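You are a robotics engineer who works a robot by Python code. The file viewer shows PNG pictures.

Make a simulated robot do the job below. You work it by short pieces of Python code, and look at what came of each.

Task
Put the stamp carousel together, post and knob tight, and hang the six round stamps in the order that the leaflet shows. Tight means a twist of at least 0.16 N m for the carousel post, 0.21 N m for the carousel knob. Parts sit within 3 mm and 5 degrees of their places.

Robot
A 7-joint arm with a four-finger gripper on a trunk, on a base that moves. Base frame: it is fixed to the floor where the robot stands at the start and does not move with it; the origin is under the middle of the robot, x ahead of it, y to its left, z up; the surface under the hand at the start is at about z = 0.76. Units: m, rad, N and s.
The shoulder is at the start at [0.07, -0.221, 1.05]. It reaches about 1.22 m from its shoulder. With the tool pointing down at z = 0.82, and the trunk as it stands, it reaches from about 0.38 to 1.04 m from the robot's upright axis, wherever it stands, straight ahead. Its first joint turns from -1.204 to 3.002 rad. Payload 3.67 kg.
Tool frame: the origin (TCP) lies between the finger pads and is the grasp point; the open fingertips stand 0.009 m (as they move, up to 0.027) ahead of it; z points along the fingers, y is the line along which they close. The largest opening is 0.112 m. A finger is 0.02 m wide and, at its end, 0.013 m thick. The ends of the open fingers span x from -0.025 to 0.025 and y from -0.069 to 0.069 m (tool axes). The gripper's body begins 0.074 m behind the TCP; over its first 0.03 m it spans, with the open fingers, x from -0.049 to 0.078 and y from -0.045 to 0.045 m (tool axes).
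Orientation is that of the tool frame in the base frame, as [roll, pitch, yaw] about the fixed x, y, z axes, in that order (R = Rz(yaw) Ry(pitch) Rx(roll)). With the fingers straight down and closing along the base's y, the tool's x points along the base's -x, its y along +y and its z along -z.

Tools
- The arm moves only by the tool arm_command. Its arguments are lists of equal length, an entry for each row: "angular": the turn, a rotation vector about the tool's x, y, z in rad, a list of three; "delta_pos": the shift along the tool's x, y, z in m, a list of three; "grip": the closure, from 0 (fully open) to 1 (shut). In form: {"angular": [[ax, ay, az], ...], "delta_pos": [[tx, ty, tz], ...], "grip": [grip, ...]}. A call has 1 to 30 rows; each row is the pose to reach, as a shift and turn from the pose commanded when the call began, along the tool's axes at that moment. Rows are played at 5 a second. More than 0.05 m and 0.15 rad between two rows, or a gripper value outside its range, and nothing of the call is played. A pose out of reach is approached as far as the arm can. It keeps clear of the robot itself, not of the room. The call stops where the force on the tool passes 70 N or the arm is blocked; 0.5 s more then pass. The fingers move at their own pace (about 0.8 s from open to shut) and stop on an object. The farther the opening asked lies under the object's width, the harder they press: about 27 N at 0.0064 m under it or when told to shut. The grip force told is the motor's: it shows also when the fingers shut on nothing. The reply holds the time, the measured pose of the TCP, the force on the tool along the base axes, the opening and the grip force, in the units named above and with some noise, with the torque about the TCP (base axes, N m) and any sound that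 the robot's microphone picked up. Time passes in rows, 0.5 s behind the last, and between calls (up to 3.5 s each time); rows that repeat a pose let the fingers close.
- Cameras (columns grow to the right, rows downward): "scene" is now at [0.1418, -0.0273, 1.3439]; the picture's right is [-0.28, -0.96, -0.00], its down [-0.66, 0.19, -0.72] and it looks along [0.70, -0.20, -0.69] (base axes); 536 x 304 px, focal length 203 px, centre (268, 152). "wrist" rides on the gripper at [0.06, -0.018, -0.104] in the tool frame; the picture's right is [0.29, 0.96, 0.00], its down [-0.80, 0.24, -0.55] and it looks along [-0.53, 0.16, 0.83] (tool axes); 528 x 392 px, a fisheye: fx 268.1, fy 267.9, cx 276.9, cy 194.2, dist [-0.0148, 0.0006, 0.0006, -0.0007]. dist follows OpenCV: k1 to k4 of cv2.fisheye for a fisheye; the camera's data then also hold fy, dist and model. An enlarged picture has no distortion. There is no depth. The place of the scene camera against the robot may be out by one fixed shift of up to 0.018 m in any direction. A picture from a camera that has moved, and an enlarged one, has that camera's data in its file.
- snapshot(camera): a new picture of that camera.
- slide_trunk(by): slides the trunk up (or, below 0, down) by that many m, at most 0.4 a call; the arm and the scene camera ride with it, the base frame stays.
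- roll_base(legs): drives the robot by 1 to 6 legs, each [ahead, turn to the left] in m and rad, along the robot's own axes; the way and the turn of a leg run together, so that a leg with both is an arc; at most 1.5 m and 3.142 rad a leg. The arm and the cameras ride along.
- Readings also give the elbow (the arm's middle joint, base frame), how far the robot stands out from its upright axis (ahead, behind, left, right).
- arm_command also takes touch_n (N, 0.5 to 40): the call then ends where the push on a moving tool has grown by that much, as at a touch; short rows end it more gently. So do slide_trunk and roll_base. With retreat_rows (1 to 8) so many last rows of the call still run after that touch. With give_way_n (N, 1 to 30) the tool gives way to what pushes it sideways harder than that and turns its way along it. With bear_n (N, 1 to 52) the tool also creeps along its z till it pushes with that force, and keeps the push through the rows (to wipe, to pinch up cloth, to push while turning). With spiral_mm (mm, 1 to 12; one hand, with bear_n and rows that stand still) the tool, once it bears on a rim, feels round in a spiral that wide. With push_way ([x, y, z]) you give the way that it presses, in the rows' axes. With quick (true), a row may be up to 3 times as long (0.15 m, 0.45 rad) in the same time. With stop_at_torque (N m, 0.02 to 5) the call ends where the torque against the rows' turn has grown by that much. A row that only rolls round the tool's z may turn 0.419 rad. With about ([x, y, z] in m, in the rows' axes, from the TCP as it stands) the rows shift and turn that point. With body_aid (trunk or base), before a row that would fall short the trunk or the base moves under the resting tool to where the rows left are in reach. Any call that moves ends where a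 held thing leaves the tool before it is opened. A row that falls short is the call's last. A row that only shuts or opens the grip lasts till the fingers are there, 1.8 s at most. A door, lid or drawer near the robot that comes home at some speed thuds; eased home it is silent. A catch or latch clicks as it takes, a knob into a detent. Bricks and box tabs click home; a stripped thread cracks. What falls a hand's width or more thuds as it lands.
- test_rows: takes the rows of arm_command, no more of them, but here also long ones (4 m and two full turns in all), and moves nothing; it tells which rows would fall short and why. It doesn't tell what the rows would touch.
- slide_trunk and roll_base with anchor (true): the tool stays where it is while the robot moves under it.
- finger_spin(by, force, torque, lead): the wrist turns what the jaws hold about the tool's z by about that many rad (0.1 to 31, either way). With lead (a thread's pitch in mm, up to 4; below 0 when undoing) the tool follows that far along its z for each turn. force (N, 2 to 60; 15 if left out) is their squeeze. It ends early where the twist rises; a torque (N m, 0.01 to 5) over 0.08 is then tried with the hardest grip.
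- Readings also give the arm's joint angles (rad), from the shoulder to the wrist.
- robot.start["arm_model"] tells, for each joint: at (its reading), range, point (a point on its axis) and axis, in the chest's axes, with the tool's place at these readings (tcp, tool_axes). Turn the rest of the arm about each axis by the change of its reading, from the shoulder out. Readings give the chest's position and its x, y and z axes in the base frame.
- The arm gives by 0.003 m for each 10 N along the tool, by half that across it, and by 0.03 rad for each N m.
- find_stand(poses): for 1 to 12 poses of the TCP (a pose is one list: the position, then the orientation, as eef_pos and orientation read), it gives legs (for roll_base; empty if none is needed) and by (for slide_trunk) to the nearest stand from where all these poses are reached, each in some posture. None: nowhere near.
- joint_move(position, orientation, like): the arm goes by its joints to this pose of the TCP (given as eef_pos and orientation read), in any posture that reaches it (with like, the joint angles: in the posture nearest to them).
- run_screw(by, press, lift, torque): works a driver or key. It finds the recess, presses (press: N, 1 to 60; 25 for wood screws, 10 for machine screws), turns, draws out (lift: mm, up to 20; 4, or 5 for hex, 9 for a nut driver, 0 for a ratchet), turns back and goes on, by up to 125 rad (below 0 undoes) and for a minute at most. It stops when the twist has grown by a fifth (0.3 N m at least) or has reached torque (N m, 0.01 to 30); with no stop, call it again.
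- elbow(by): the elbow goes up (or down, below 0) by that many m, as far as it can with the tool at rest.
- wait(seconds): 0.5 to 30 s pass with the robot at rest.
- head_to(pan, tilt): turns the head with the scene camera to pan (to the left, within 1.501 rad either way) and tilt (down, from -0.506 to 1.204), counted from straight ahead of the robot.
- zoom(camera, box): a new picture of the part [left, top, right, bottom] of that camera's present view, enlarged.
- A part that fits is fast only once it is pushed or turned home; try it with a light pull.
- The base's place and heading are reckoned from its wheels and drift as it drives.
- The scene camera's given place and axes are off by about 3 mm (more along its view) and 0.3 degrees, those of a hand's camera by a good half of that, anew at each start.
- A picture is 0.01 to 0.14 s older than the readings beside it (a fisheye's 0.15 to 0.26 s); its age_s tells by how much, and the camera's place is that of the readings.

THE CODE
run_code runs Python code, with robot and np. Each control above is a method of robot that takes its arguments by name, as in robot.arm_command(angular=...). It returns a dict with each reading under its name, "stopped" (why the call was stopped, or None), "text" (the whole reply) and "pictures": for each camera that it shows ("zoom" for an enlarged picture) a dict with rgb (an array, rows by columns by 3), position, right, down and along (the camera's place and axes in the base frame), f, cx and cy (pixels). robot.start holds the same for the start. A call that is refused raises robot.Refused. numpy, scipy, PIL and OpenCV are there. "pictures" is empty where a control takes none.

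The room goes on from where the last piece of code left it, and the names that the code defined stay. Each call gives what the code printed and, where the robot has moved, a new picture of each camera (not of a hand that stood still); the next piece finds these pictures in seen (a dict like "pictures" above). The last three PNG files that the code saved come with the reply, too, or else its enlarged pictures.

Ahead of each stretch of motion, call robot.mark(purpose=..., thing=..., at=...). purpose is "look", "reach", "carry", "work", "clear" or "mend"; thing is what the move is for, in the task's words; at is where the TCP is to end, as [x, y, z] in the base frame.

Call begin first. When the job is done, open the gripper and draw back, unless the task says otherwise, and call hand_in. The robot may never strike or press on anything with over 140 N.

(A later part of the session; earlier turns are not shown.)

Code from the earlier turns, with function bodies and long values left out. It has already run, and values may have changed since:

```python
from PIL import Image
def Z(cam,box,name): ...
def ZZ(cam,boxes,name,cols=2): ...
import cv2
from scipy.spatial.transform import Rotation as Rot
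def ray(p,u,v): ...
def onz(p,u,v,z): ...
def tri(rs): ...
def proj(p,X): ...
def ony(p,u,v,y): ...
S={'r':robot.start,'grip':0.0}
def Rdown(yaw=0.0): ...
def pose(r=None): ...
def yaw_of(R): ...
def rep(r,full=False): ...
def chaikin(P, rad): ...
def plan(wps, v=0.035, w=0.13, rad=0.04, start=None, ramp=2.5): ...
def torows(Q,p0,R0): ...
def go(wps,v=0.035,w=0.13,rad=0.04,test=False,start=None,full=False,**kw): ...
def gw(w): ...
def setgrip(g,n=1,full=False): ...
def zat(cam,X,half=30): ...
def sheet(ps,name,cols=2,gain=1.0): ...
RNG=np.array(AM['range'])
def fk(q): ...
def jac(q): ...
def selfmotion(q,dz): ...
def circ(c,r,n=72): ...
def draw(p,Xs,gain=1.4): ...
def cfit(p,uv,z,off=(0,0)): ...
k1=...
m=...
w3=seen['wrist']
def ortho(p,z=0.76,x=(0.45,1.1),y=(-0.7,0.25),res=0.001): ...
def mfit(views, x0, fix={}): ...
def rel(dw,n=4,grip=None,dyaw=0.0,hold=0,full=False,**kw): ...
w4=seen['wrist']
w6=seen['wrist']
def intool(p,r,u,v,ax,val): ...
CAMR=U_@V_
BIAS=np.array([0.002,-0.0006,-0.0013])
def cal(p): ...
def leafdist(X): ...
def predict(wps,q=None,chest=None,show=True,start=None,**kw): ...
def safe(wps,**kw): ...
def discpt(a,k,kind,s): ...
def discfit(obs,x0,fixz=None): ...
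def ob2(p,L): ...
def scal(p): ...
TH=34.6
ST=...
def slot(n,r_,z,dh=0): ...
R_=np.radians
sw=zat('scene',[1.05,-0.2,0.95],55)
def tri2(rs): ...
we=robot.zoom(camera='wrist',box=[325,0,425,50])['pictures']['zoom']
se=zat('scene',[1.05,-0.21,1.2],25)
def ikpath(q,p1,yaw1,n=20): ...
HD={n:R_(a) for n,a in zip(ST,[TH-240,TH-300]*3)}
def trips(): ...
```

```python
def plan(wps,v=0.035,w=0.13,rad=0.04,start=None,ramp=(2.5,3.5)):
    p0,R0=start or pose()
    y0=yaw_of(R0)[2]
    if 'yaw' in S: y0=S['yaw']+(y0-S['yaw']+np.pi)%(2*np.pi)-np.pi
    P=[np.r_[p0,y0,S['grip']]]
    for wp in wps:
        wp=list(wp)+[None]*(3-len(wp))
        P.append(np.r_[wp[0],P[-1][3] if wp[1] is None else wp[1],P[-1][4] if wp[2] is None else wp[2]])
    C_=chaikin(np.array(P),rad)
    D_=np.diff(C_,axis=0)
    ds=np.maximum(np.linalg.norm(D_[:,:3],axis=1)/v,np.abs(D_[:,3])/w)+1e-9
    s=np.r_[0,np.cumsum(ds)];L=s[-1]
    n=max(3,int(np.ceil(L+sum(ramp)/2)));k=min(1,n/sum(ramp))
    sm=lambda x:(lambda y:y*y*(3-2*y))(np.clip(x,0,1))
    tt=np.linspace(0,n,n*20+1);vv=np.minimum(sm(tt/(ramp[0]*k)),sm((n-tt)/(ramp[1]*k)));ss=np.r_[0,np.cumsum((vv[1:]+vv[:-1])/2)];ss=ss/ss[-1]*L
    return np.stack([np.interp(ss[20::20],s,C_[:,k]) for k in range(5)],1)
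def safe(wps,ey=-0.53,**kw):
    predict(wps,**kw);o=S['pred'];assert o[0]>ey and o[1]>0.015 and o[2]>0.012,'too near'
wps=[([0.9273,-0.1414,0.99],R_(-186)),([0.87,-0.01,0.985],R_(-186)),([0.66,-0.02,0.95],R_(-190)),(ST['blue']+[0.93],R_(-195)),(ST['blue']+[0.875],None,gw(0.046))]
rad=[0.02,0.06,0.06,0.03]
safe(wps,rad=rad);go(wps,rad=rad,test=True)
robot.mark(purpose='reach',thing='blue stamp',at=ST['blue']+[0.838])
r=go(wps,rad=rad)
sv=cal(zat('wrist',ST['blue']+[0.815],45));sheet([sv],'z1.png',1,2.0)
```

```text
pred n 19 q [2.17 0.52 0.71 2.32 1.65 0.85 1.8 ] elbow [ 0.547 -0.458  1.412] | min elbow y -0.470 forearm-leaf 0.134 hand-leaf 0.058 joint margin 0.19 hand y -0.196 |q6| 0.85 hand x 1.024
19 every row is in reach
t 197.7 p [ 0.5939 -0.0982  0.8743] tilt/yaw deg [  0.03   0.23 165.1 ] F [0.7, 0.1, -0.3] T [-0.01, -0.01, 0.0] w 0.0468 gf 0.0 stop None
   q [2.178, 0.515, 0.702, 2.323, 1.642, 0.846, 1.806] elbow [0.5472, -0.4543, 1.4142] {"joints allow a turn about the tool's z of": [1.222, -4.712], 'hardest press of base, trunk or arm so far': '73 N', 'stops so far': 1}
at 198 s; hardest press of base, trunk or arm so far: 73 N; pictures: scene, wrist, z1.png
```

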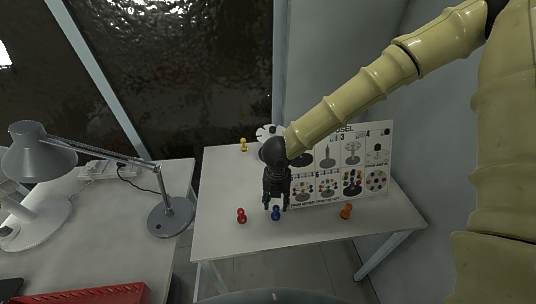

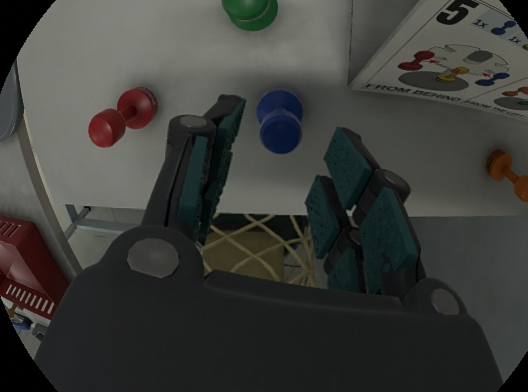

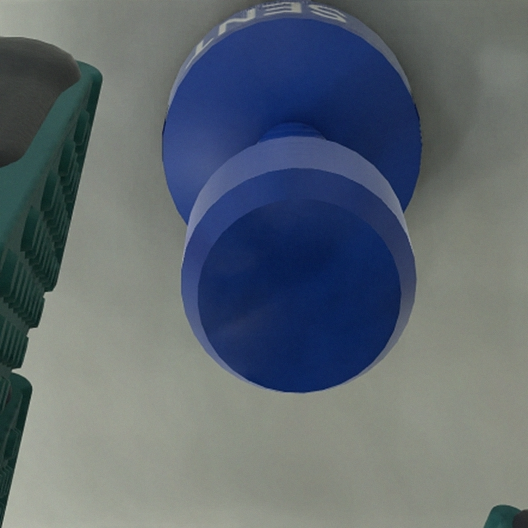

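```python
X,e_=tri([ray(sv,299,295),ray(cal(m[1]),837-528,292)]);print(X,e_)
for z in (0.826,0.828,0.83):print(z,cfit(sv,[(197,293),(299,198),(401,293),(299,392)],z))
ft=cfit(sv,[(163,140),(200,58),(290,18),(385,60),(421,145),(402,212),(187,222)],0.775);print('foot',ft)
print('head bottom',mfit([(sv,[(192,210),(230,161),(295,137),(360,158),(400,205)],(0,0))],[ft[0][0],ft[0][1],0.812,0.013],{0:ft[0][0],1:ft[0][1],3:0.013}))
X=onz(sv,299,295,0.828)
ov=cal(zat('wrist',ST['orange']+[0.79],28));rv=cal(zat('wrist',ST['red']+[0.80],42))
BXS=[215,95,345,225]
def grasp(n,X,z=0.8395,yaw=None):
    robot.mark(purpose='reach',thing=n+' stamp',at=[X[0],X[1],z])
    p0,R0=pose();Q=plan([([X[0],X[1],z],yaw,gw(0.036))],v=0.02)
    Q=np.vstack([Q]+[np.r_[Q[-1][:4],g_] for g_ in (gw(0.029),gw(0.022),1,1)])
    r=rep(robot.arm_command(**torows(Q,p0,R0)));S['grip']=1.0;S['yaw']=Q[-1][3];S['cmd']=(Q[-1][:3].copy(),Rdown(Q[-1][3]))
    return r,cal(robot.zoom(camera='wrist',box=BXS)['pictures']['zoom'])
assert np.linalg.norm(X[:2]-ST['blue'])<0.006
rgs,hv=grasp('blue',X)
sheet([hv,ov,rv],'z1.png',3,2.0)
sf=zat('scene',X+[0.004,0,-0.01],16);sheet([cv2.resize(sf['rgb'],None,fx=2,fy=2)],'z2.png',1,1.3)
```

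```text
[ 0.5946 -0.0997  0.8298] [0.0024749139919042645, 0.002474913991904325]
0.826 (array([ 0.5946, -0.1016]), np.float64(0.01117), np.float64(2e-05))
0.828 (array([ 0.5954, -0.1015]), np.float64(0.01102), np.float64(2e-05))
0.83 (array([ 0.5961, -0.1015]), np.float64(0.01087), np.float64(2e-05))
foot (array([ 0.5957, -0.1015]), np.float64(0.01774), np.float64(0.00016))
head bottom (array([ 0.5957, -0.1015,  0.8144,  0.013 ]), np.float64(0.16))
t 199.9 p [ 0.5964 -0.1007  0.8402] tilt/yaw deg [ -0.03  -0.17 165.22] F [0.3, -0.9, 0.4] T [0.0, -0.06, 0.02] w 0.0241 gf 26.2 stop None
   q [2.121, 0.499, 0.67, 2.3, 1.576, 0.812, 1.834] elbow [0.5643, -0.4503, 1.3909] {'mean force': [0.0, 0.25, -0.09], "joints allow a turn about the tool's z of": [1.047, -4.712], 'hardest press of base, trunk or arm so far': '73 N', 'stops so far': 1}
at 200 s; hardest press of base, trunk or arm so far: 73 N; pictures: scene, wrist, z1.png, z2.png
```

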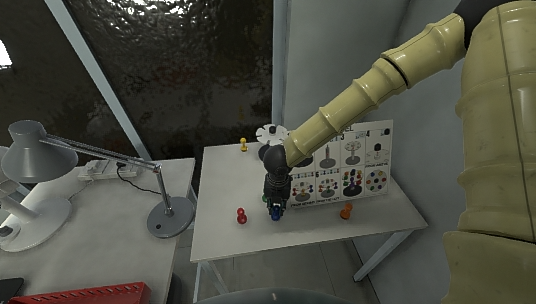

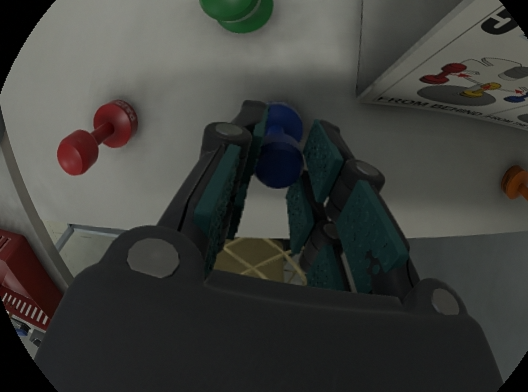

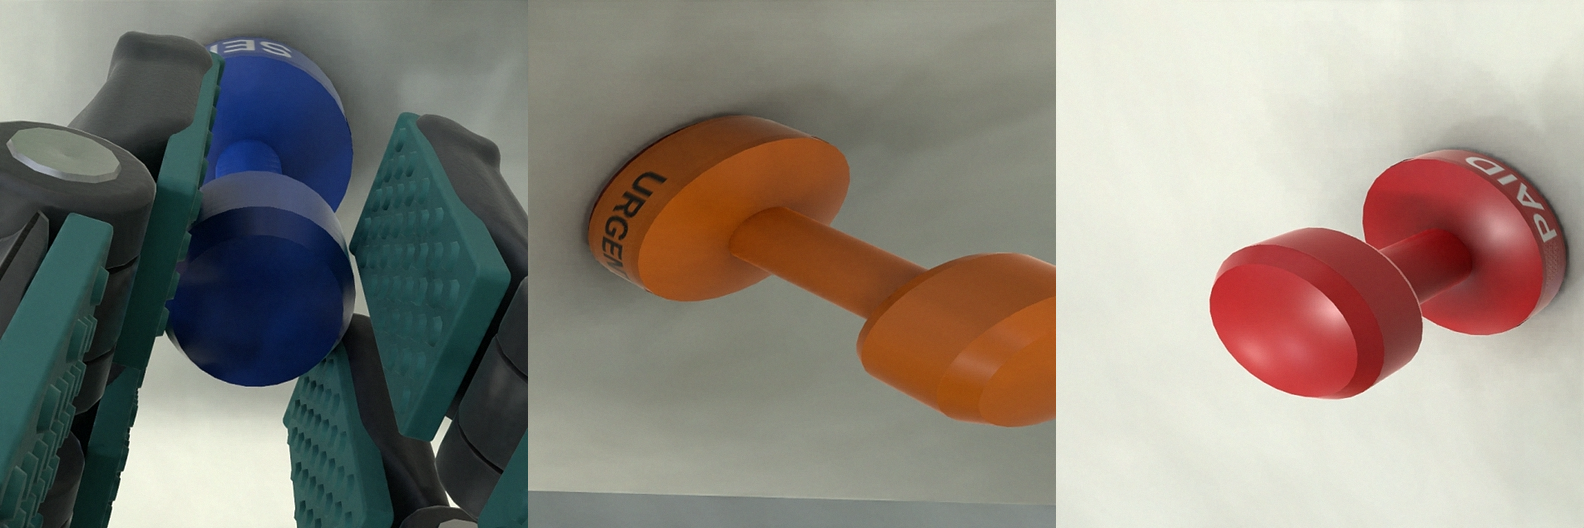

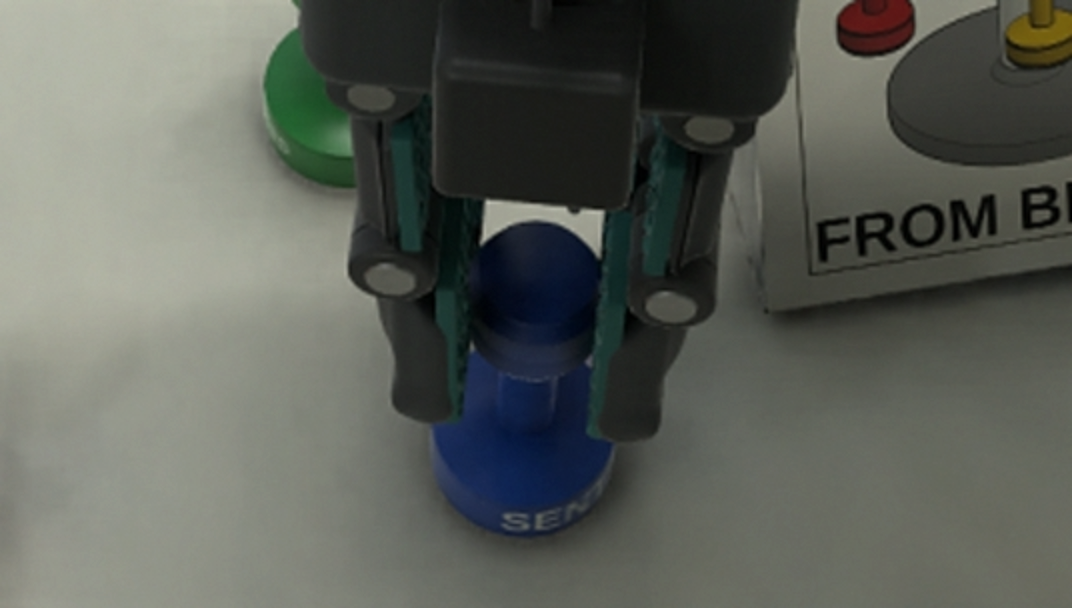

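```python
wps=[([0.596,-0.10,0.935],None),([0.68,-0.02,0.94],HD['blue']),(slot('blue',0.18,0.932,-8),None),(slot('blue',0.095,0.930),None)]
safe(wps)
robot.mark(purpose='carry',thing='blue stamp',at=slot('blue',0.0525,0.917))
r=go(wps,v=0.03,rad=[0.03,0.05,0.05])
def slotview():
    a=cal(robot.zoom(camera='wrist',box=[165,0,395,200])['pictures']['zoom'])
    Image.fromarray(np.clip(cv2.resize(a['rgb'],None,fx=2,fy=2)*1.6,0,255).astype(np.uint8)).save('z1.png');return a
av=slotview()
sf=zat('scene',[0.89,-0.12,0.89],20);sheet([cv2.resize(sf['rgb'],None,fx=2,fy=2)],'z2.png',1,1.3)
```

```text
pred n 14 q [2.07 0.47 0.82 1.73 1.99 1.05 1.42] elbow [ 0.578 -0.433  1.379] | min elbow y -0.467 forearm-leaf 0.092 hand-leaf 0.027 joint margin 0.19 hand y -0.164 |q6| 0.81 hand x 0.940
t 203.5 p [ 0.8423 -0.1014  0.93  ] tilt/yaw deg [  0.21  -0.17 154.68] F [0.0, 0.0, 0.0] T [0.02, 0.02, 0.02] w 0.0241 gf 26.2 stop None
   q [2.073, 0.471, 0.822, 1.733, 1.993, 1.051, 1.421] elbow [0.5811, -0.4322, 1.3789] {"joints allow a turn about the tool's z of": [2.094, -4.538], 'hardest press of base, trunk or arm so far': '73 N', 'stops so far': 1}
at 204 s; hardest press of base, trunk or arm so far: 73 N; pictures: scene, wrist, z1.png, z2.png
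```

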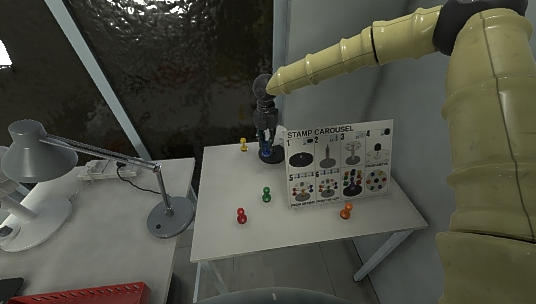

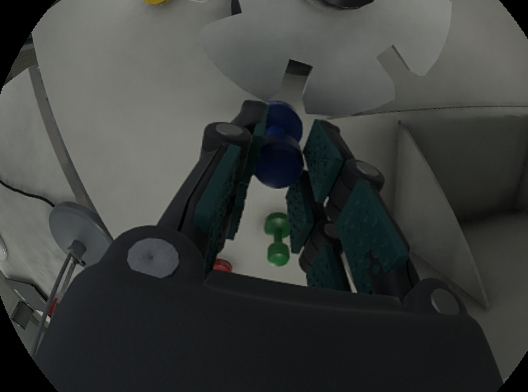

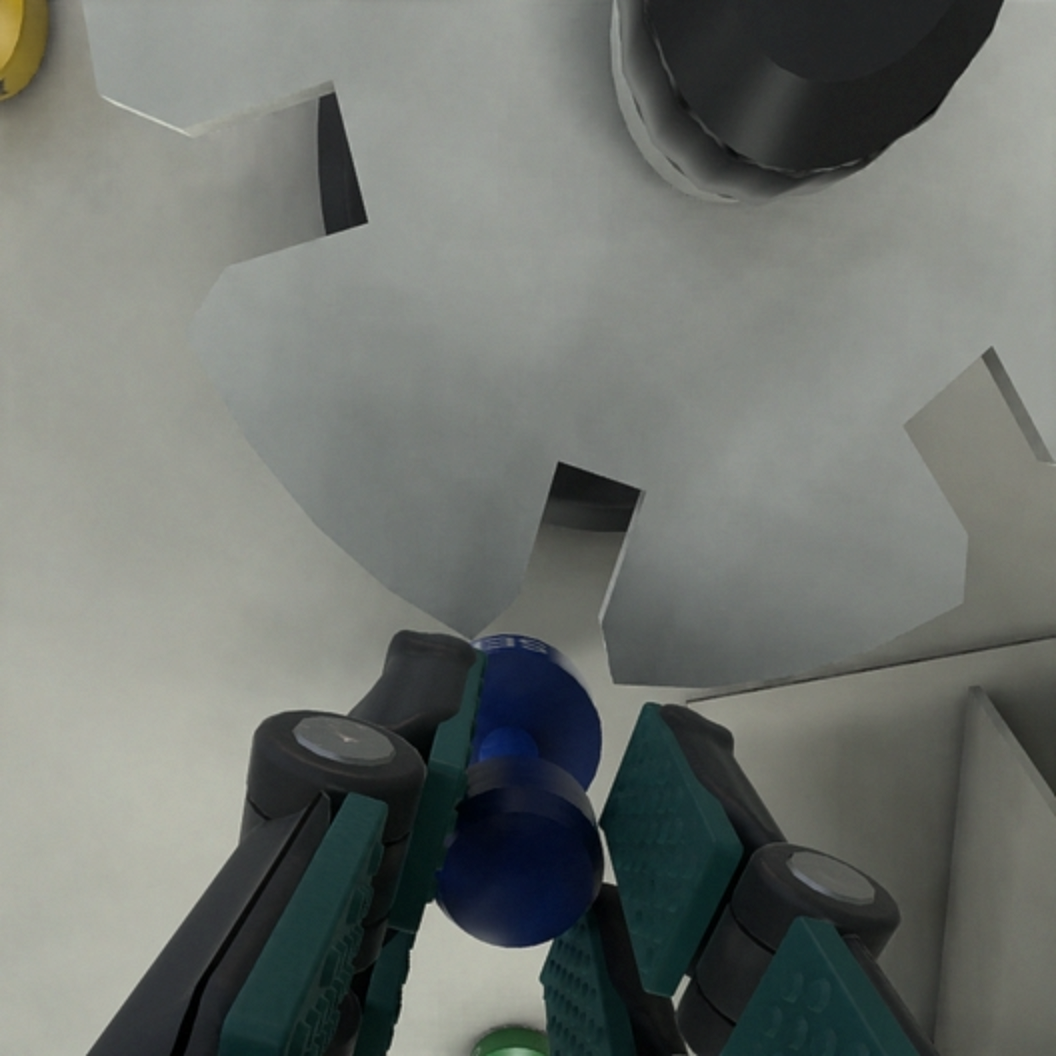

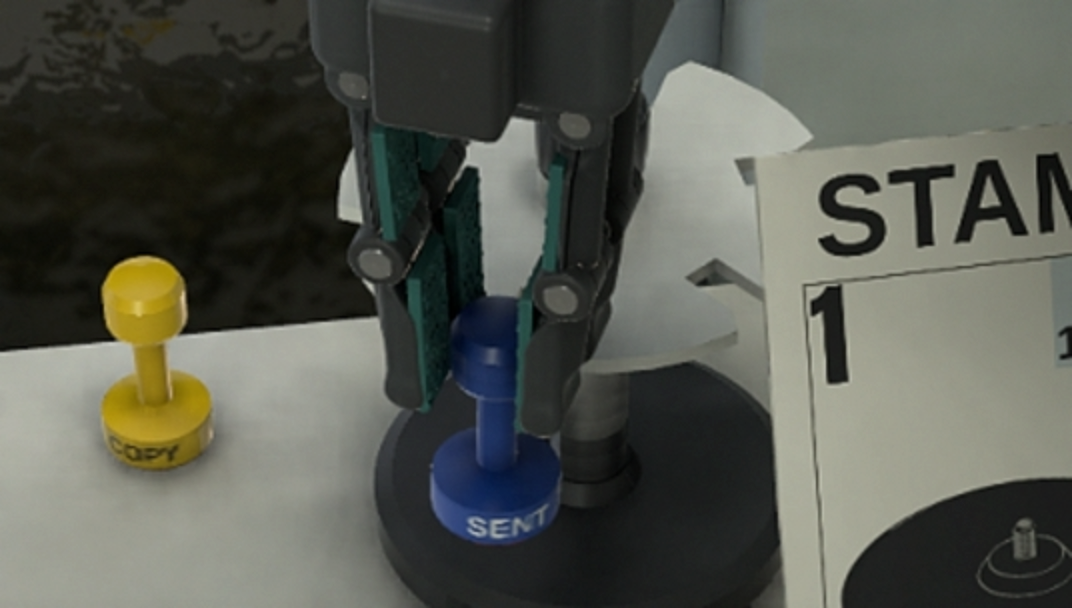

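```python
L=[(2,'i',-1,558,461),(2,'i',1,645,491),(2,'m',1,604,622),(2,'o',1,612,683),(2,'o',-1,471,638),(1,'i',-1,332,81),(1,'i',1,368,222),(1,'o',-1,100,93),(1,'m',1,228,266),(3,'i',-1,903,427),(3,'i',1,992,346),(3,'m',-1,968,535),(3,'o',-1,963,603)]
D,e_=discfit(ob2(av,L),[0.928,-0.14,0.889,35]);print(D,e_)
p0,R0=pose()
top=onz(av,520/2,875/2,p0[2]-0.012);print('top',top,'tcp',p0,'neck nominal',p0+R0.apply([0,0,0.042]))
print('foot',mfit([(av,[(u/2,v/2) for u,v in[(515,653),(560,667),(592,700),(602,740),(590,785)]],(0,0))],[p0[0],p0[1],0.865,0.0177],{2:p0[2]-0.065,3:0.0177}))
h=R_(D[3]+120);u_=np.array([np.cos(h),np.sin(h)]);t_=np.array([-u_[1],u_[0]])
print('radial,tangential of tcp',(p0[:2]-D[:2])@u_,(p0[:2]-D[:2])@t_,'of top',(top[:2]-D[:2])@u_,(top[:2]-D[:2])@t_)
```

```text
[ 0.9272 -0.1417  0.888  34.4218] 1.6
top [ 0.8411 -0.1033  0.918 ] tcp [ 0.8423 -0.1014  0.93  ] neck nominal [ 0.8421 -0.1015  0.888 ]
foot (array([ 0.8403, -0.1016,  0.865 ,  0.0177]), np.float64(0.17))
radial,tangential of tcp 0.09400765739916554 0.0003214624172808435 of top 0.0942176082235097 0.0025791402667742526
at 204 s; hardest press of base, trunk or arm so far: 73 N; pictures: none, as the robot has not moved
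```

```python
robot.mark(purpose='carry',thing='blue stamp',at=slot('blue',0.0525,0.917))
dxy=-0.0425*u_-0.0008*t_
r=rel([dxy[0],dxy[1],-0.006],n=9,touch_n=3)
av=slotview()
sf=zat('scene',[0.89,-0.12,0.89],16);sheet([cv2.resize(sf['rgb'],None,fx=2,fy=2)],'z2.png',1,1.3)
```

```text
t 205.7 p [ 0.8809 -0.119   0.9233] tilt/yaw deg [  0.09  -0.29 154.68] F [1.2, 1.4, 0.8] T [0.06, -0.02, 0.02] w 0.0241 gf 26.2 stop None
   q [2.033, 0.469, 0.827, 1.63, 2.009, 1.073, 1.335] elbow [0.5869, -0.4317, 1.3639] {"joints allow a turn about the tool's z of": [2.094, -4.363], 'hardest press of base, trunk or arm so far': '73 N', 'stops so far': 1}
at 206 s; hardest press of base, trunk or arm so far: 73 N; pictures: scene, wrist, z1.png, z2.png
```

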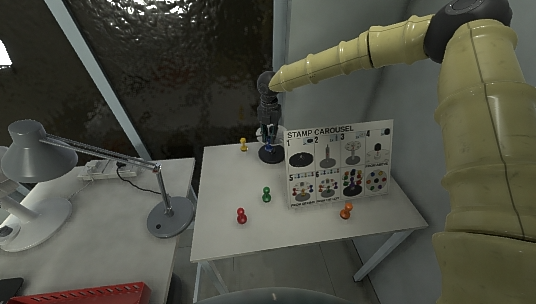

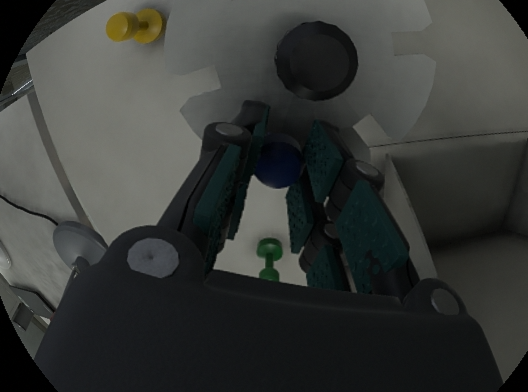

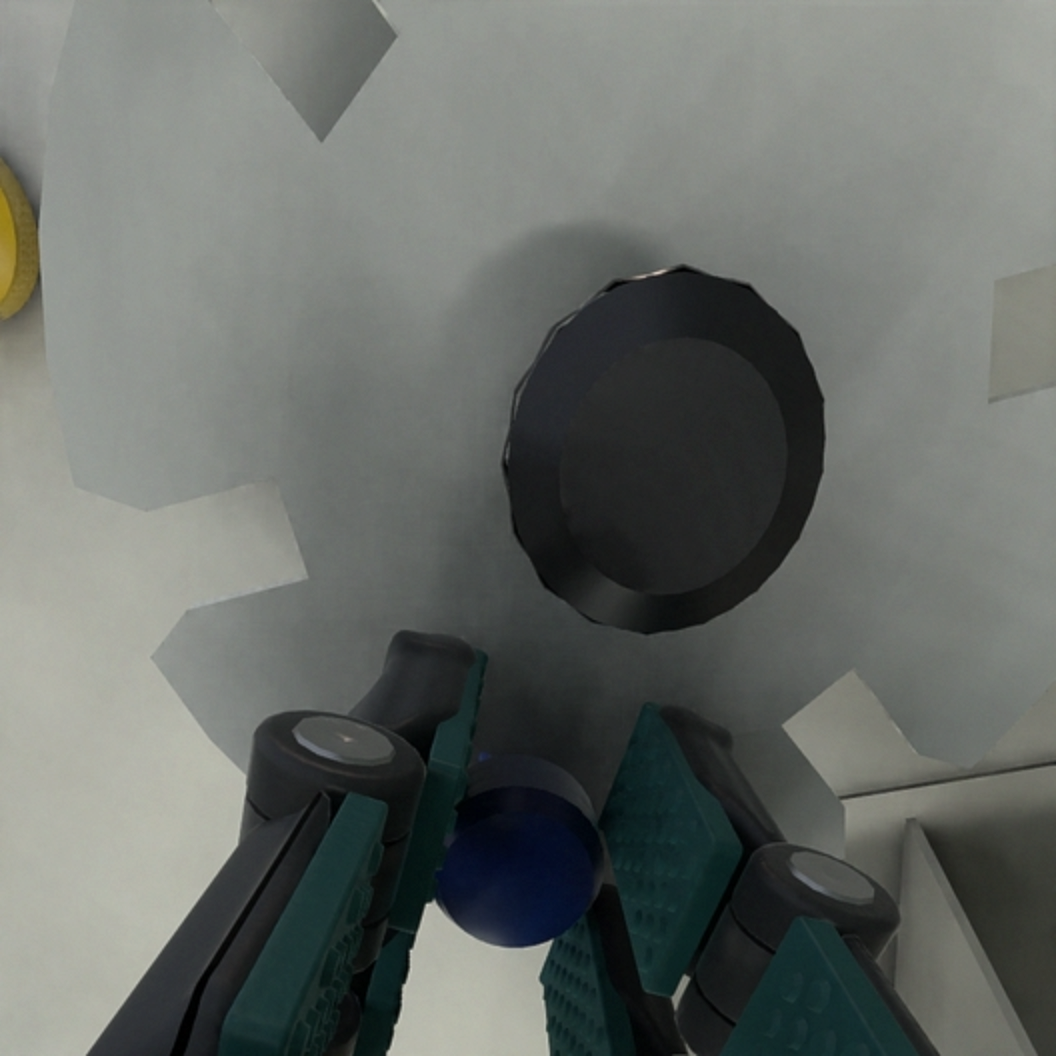

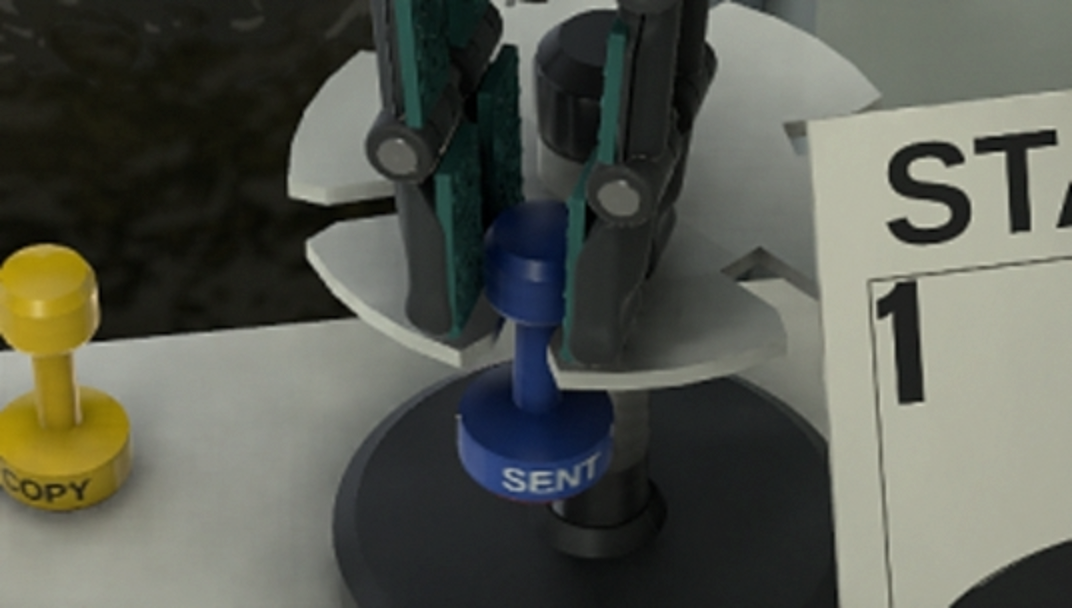

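```python
L=[(0,'i',-1,398,36),(0,'i',1,322,143),(1,'i',-1,276,478),(1,'i',1,308,578),(1,'m',1,187,610),(1,'o',1,151,657),(1,'o',-1,75,485),(3,'i',-1,781,725),(3,'i',1,856,669),(4,'i',-1,988,404),(4,'i',1,995,280)]
D,e_=discfit(ob2(av,L),[0.928,-0.14,0.889,35]);print(D,e_)
hv2=cal(robot.zoom(camera='wrist',box=BXS)['pictures']['zoom'])
p0,R0=pose()
hb=mfit([(hv,[(202,188),(228,174),(258,170),(300,181),(330,207)],(0,0))],[0.596,-0.1,0.8135,0.013],{2:0.8135,3:0.013})[0];pg,Rg=pose(rgs);HB=Rg.inv().apply(hb[:3]-pg);print('head bottom in tool',HB)
def radial(D,k,P):
    h=R_(D[3]+60*k);u_=np.array([np.cos(h),np.sin(h)]);t_=np.array([-u_[1],u_[0]]);return (P[:2]-D[:2])@u_,(P[:2]-D[:2])@t_,u_,t_
def tcp_of(p):
    Rt=np.stack([p['right'],p['down'],p['along']],1)@CAMR.T
    return np.array(p['position'])+(Rt@BIAS if p.get('cal') else 0)-Rt@np.array([0.06,-0.018,-0.104])
rr,tt,u_,t_=radial(D,2,tcp_of(av));print(rr,tt,tcp_of(av),p0)
if 0.0505<rr<0.054:
    robot.mark(purpose='carry',thing='blue stamp',at=slot('blue',0.0525,0.916))
    r=rel([0,0,-0.009],n=4,touch_n=2)
sf=zat('scene',[0.89,-0.12,0.89],16);sheet([cv2.resize(sf['rgb'],None,fx=2,fy=2)],'z2.png',1,1.3)
```

```text
[ 0.929  -0.1424  0.8872 34.5364] 1.1
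head bottom in tool [-0.001   0.0026  0.0267]
0.05400938526678299 0.0006052841940453168 [ 0.88   -0.1198  0.9224] [ 0.8809 -0.119   0.9233]
at 206 s; hardest press of base, trunk or arm so far: 73 N; pictures: z2.png
```

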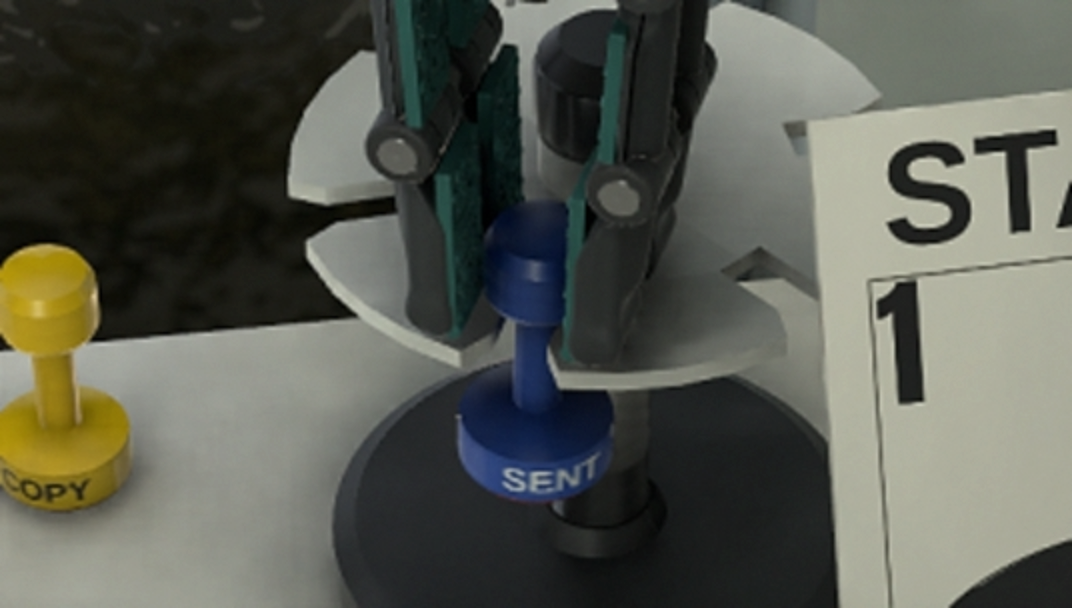

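```python
def track(p_old,p_new,L):
    g0=cv2.cvtColor(p_old['rgb'],cv2.COLOR_RGB2GRAY).astype(np.float32);g1=cv2.cvtColor(p_new['rgb'],cv2.COLOR_RGB2GRAY).astype(np.float32)
    g1*=g0.mean()/g1.mean()
    P=np.array([[(u-.5)/2,(v-.5)/2] for *_,u,v in L],np.float32)
    P1,st,er=cv2.calcOpticalFlowPyrLK(np.clip(g0*1.8,0,255).astype(np.uint8),np.clip(g1*1.8,0,255).astype(np.uint8),P[:,None],None,winSize=(21,21))
    return [(k,kd_,s,float(p[0,0]*2+.5),float(p[0,1]*2+.5)) for (k,kd_,s,_,_),p in zip(L,P1)]
av2=slotview();L2=track(av,av2,L);print(np.array([l[3:] for l in L2])-np.array([l[3:] for l in L]))
D,e_=discfit(ob2(av2,L2),[0.928,-0.14,0.889,35]);print(D,e_,radial(D,2,tcp_of(av2))[:2],tcp_of(av2))
nk=cal(robot.zoom(camera='wrist',box=[245,115,315,195])['pictures']['zoom']);sheet([cv2.resize(nk['rgb'],None,fx=2,fy=2)],'z1.png',1,3.0)
```

```text
[[ 0.0284 -0.0162]
 [-0.0011  0.0565]
 [-0.4523 -0.153 ]
 [-0.1032 -0.0598]
 [-0.0493 -0.0445]
 [-0.1002  0.0395]
 [-0.0849  0.2534]
 [-0.0085 -0.004 ]
 [ 0.0654  0.1036]
 [-0.1293  0.0631]
 [-0.1093 -0.0146]]
[ 0.929  -0.1424  0.8872 34.5353] 1.1 (np.float64(0.054004131144406525), np.float64(0.0006159827350780485)) [ 0.88   -0.1198  0.9224]
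at 206 s; hardest press of base, trunk or arm so far: 73 N; pictures: z1.png
```

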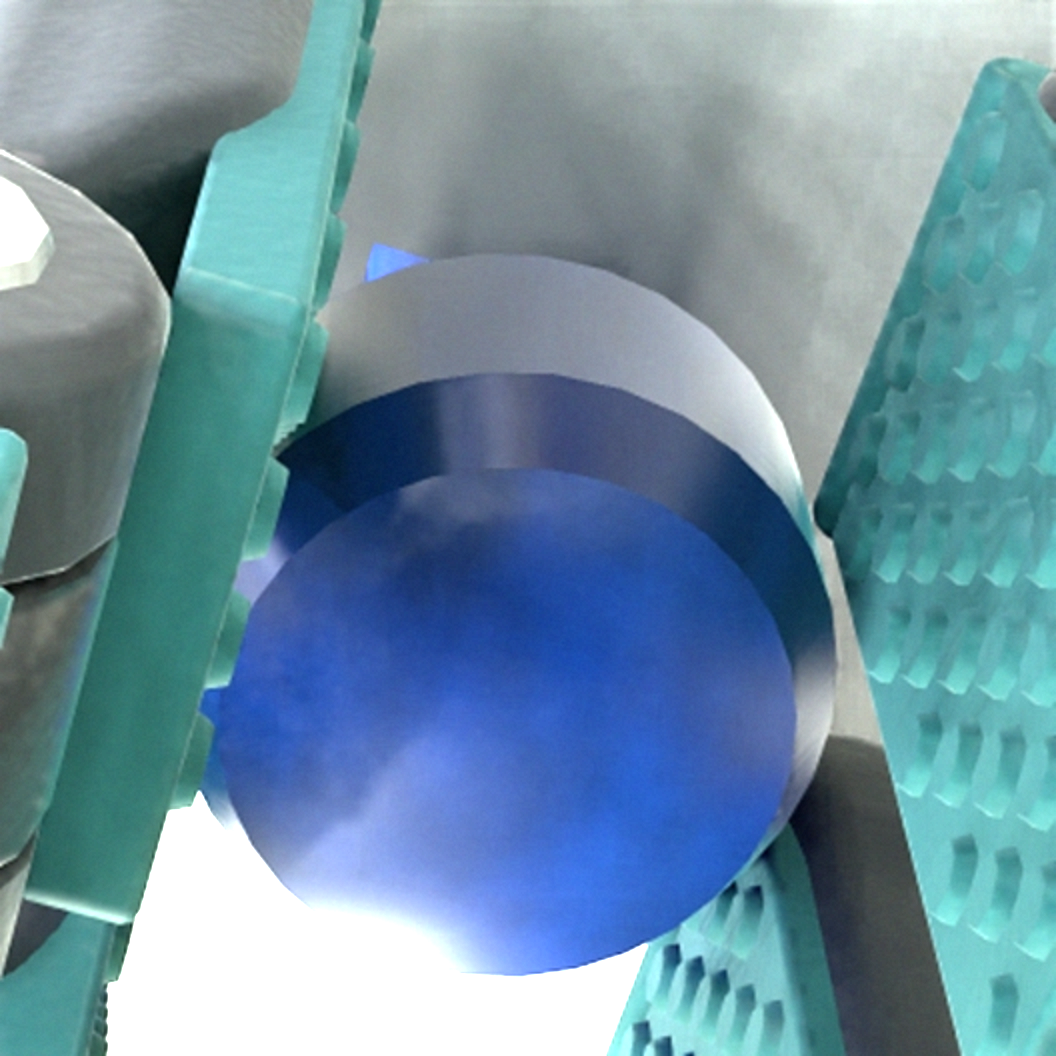

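```python
h2_=lambda P:[((u-.5)/2,(v-.5)/2) for u,v in P]
tp_=mfit([(nk,h2_([(218,715),(510,467),(796,720),(510,975),(720,545),(320,528),(720,892)]),(0,0))],[0.88,-0.12,0.91,0.011],{3:0.011})[0]
hb=mfit([(nk,h2_([(370,280),(510,253),(620,274),(712,330),(780,425)]),(0,0))],[0.88,-0.12,0.895,0.013],{2:tp_[2]-0.0155,3:0.013})[0]
cn=onz(nk,373/2,244/2,D[2])
print(tp_,hb,'radial top',radial(D,2,tp_)[:2],'bottom',radial(D,2,hb)[:2],'corner',radial(D,2,cn)[:2])
robot.mark(purpose='carry',thing='blue stamp',at=slot('blue',0.0525,0.916))
dxy=-0.0012*u_
R0=Rdown(yaw_of(pose()[1])[2])
rows=[R0.inv().apply([dxy[0]*a,dxy[1]*a,-b_]).tolist() for a,b_ in[(0.5,0.002),(1,0.004),(1,0.006),(1,0.0075),(1,0.009),(1,0.010)]]
r=rep(robot.arm_command(angular=[[0,0,0]]*6,delta_pos=rows,grip=[1]*6,touch_n=2.5))
av=slotview()
sf=zat('scene',[0.89,-0.12,0.89],16);sheet([cv2.resize(sf['rgb'],None,fx=2,fy=2)],'z2.png',1,1.3)
```

```text
[ 0.8786 -0.1205  0.9103  0.011 ] [ 0.8789 -0.1202  0.8948  0.013 ] radial top (np.float64(0.054937651696949176), np.float64(0.0018517652498285589)) bottom (np.float64(0.05486044603140383), np.float64(0.001464267788142316)) corner (np.float64(0.04633058335825489), np.float64(-0.006529003563199634))
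t 207.1 p [ 0.8812 -0.1184  0.9193] tilt/yaw deg [  0.21  -0.17 154.68] F [-0.4, 0.3, 0.9] T [-0.02, 0.01, 0.0] w 0.0241 gf 26.2 stop stopped in row 5: the force on the tool changed by as much as was asked; the commanded pose now lies on the row's line, as far along as the tool got
   q [2.028, 0.466, 0.826, 1.627, 2.005, 1.068, 1.335] elbow [0.5875, -0.4305, 1.3578] {"joints allow a turn about the tool's z of": [2.094, -4.363], 'hardest press of base, trunk or arm so far': '73 N', 'stops so far': 1, 'stopped in row 5': "the force on the tool changed by as much as was asked; the commanded pose now lies on the row's line, as far along as the tool got"}
at 207 s; hardest press of base, trunk or arm so far: 73 N; pictures: scene, wrist, z1.png, z2.png
```

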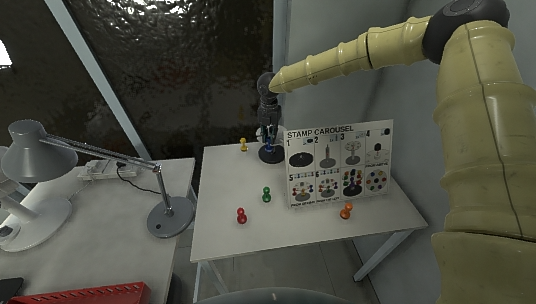

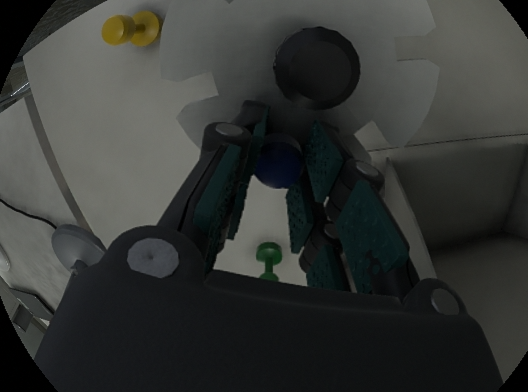

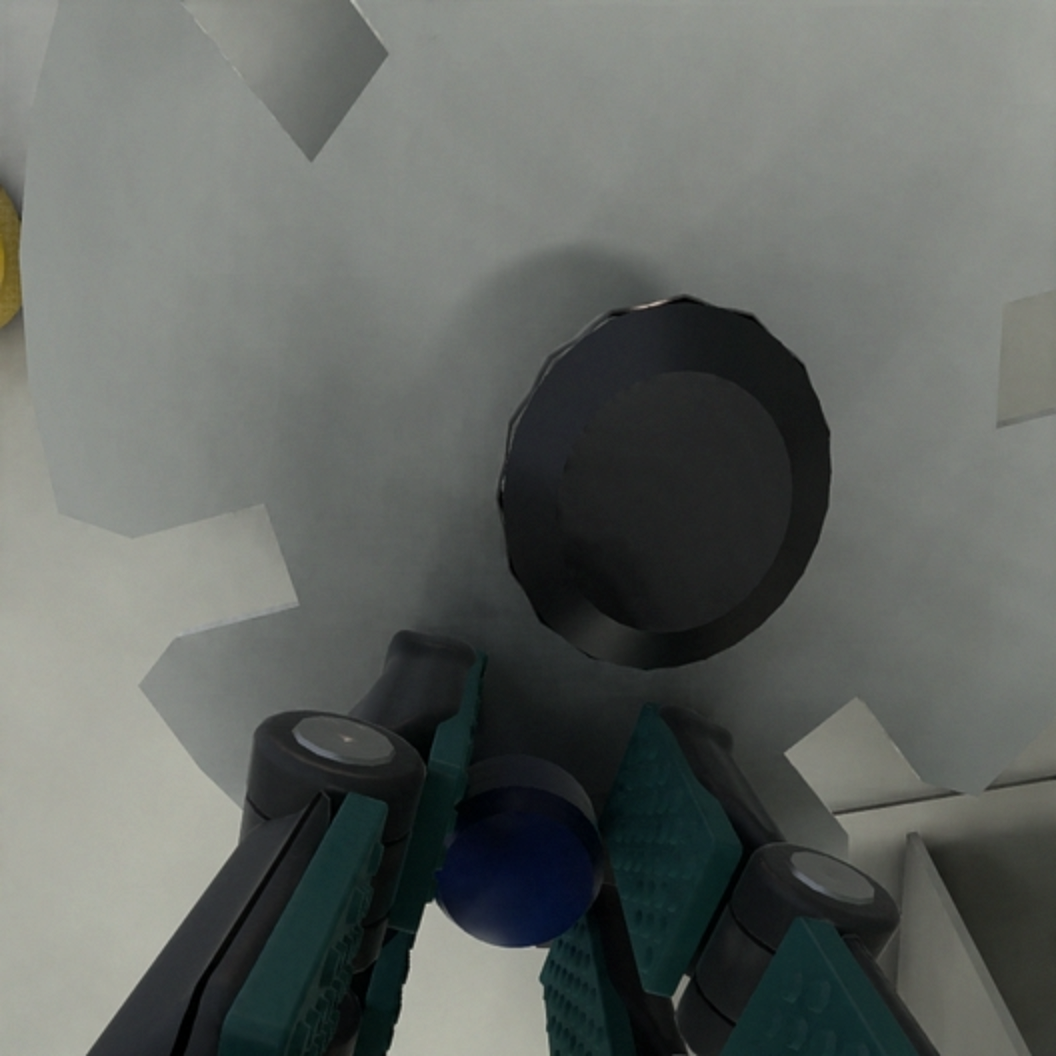

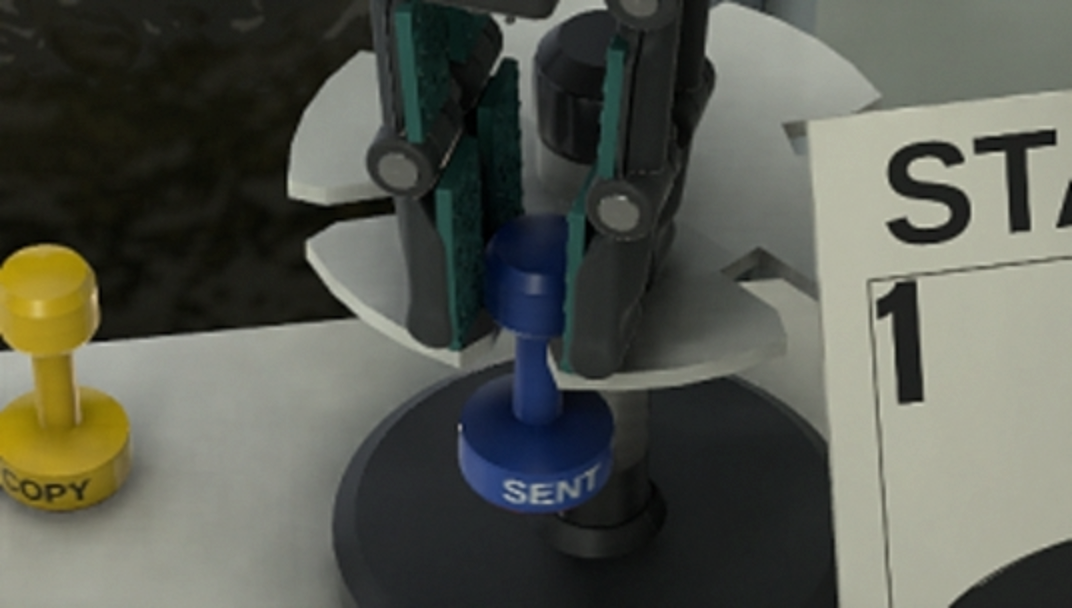

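```python
L=[(0,'i',-1,389,54),(0,'i',1,311,162),(1,'i',-1,265,504),(1,'i',1,299,606),(1,'m',1,176,637),(1,'o',1,138,685),(1,'o',-1,58,512),(3,'i',-1,783,752),(3,'i',1,860,697),(4,'i',-1,996,428),(4,'i',1,1003,302)]
D,e_=discfit(ob2(av,L),[0.928,-0.14,0.889,35]);T_=tcp_of(av);print(D,e_,radial(D,2,T_)[:2],T_,'tcp above plate',T_[2]-D[2])
kt=mfit([(av,h2_([(558,510),(580,425),(685,371),(765,410),(792,490),(760,585),(665,632),(590,600)]),(0,0))],[0.928,-0.14,0.93,0.01055],{3:0.01055});print('knob',kt)
r=rep(robot.wait(seconds=0.5))
```

```text
[ 0.9284 -0.1414  0.8895 34.57  ] 1.3 (np.float64(0.051551964681077554), np.float64(0.00043063551200662656)) [ 0.8817 -0.1197  0.9193] tcp above plate 0.02978631229272166
knob (array([ 0.9286, -0.1416,  0.9313,  0.0106]), np.float64(0.35))
t 207.6 p [ 0.8812 -0.1184  0.9193] tilt/yaw deg [  0.21  -0.17 154.68] F [0.4, 1.0, 1.6] T [-0.01, 0.02, 0.01] w 0.0241 gf 25.6 stop None
   q [2.028, 0.466, 0.826, 1.627, 2.005, 1.068, 1.335] elbow [0.5875, -0.4305, 1.3578] {'mean force': [0.08, 1.08, 0.68], 'hardest press of base, trunk or arm so far': '73 N', 'stops so far': 1}
at 208 s; hardest press of base, trunk or arm so far: 73 N; pictures: scene, wrist
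```

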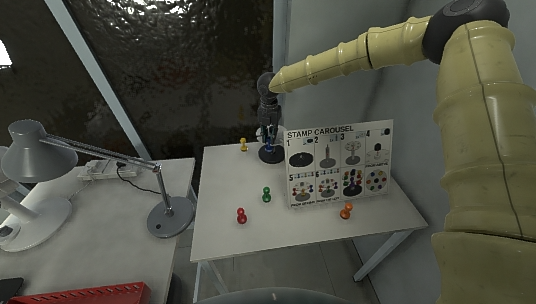

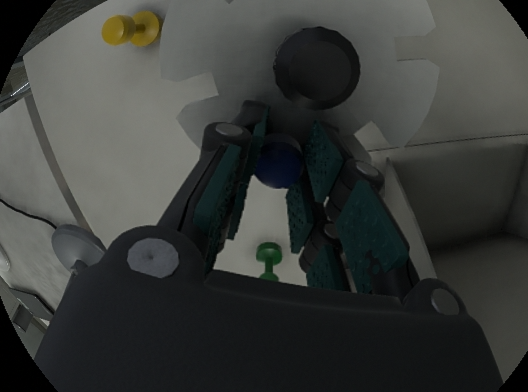

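```python
robot.mark(purpose='carry',thing='blue stamp',at=slot('blue',0.0525,0.9168))
dxy=-0.0005*t_
r=rel([dxy[0],dxy[1],-0.0022],n=2)
assert r['wrist_force'][2]<8
robot.mark(purpose='clear',thing='blue stamp',at=slot('blue',0.0525,0.975))
r=setgrip(gw(0.034))
p0,_=pose()
r=go([([p0[0],p0[1],0.975],None)],v=0.025)
av=slotview()
sf=zat('scene',[0.89,-0.12,0.89],16);sheet([cv2.resize(sf['rgb'],None,fx=2,fy=2)],'z2.png',1,1.3)
```

```text
t 208.2 p [ 0.8812 -0.1184  0.9192] tilt/yaw deg [  0.21  -0.17 154.68] F [0.1, 1.1, 6.3] T [-0.01, 0.03, -0.01] w 0.0241 gf 25.8 stop None
   q [2.028, 0.466, 0.826, 1.627, 2.005, 1.068, 1.335] elbow [0.5855, -0.4294, 1.3589] {"joints allow a turn about the tool's z of": [2.094, -4.363], 'hardest press of base, trunk or arm so far': '73 N', 'stops so far': 1}
t 209.2 p [ 0.8818 -0.1197  0.9189] tilt/yaw deg [  0.09  -0.17 154.68] F [-0.1, 0.1, 0.5] T [0.0, -0.02, 0.0] w 0.0339 gf 0.0 stop None
   q [2.028, 0.468, 0.826, 1.627, 2.005, 1.068, 1.335] elbow [0.589, -0.4323, 1.3601] {'mean force': [-0.08, 0.33, 0.37], "joints allow a turn about the tool's z of": [2.094, -4.363], 'hardest press of base, trunk or arm so far': '73 N', 'stops so far': 1}
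t 210.7 p [ 0.8806 -0.1197  0.9716] tilt/yaw deg [ -0.09   0.29 154.56] F [-1.1, -1.2, -0.2] T [-0.02, -0.03, 0.02] w 0.0339 gf 0.1 stop None
   q [2.089, 0.48, 0.848, 1.634, 2.04, 1.124, 1.323] elbow [0.5756, -0.4371, 1.385] {"joints allow a turn about the tool's z of": [2.094, -4.363], 'hardest press of base, trunk or arm so far': '73 N', 'stops so far': 1}
at 211 s; hardest press of base, trunk or arm so far: 73 N; pictures: scene, wrist, z1.png, z2.png
```

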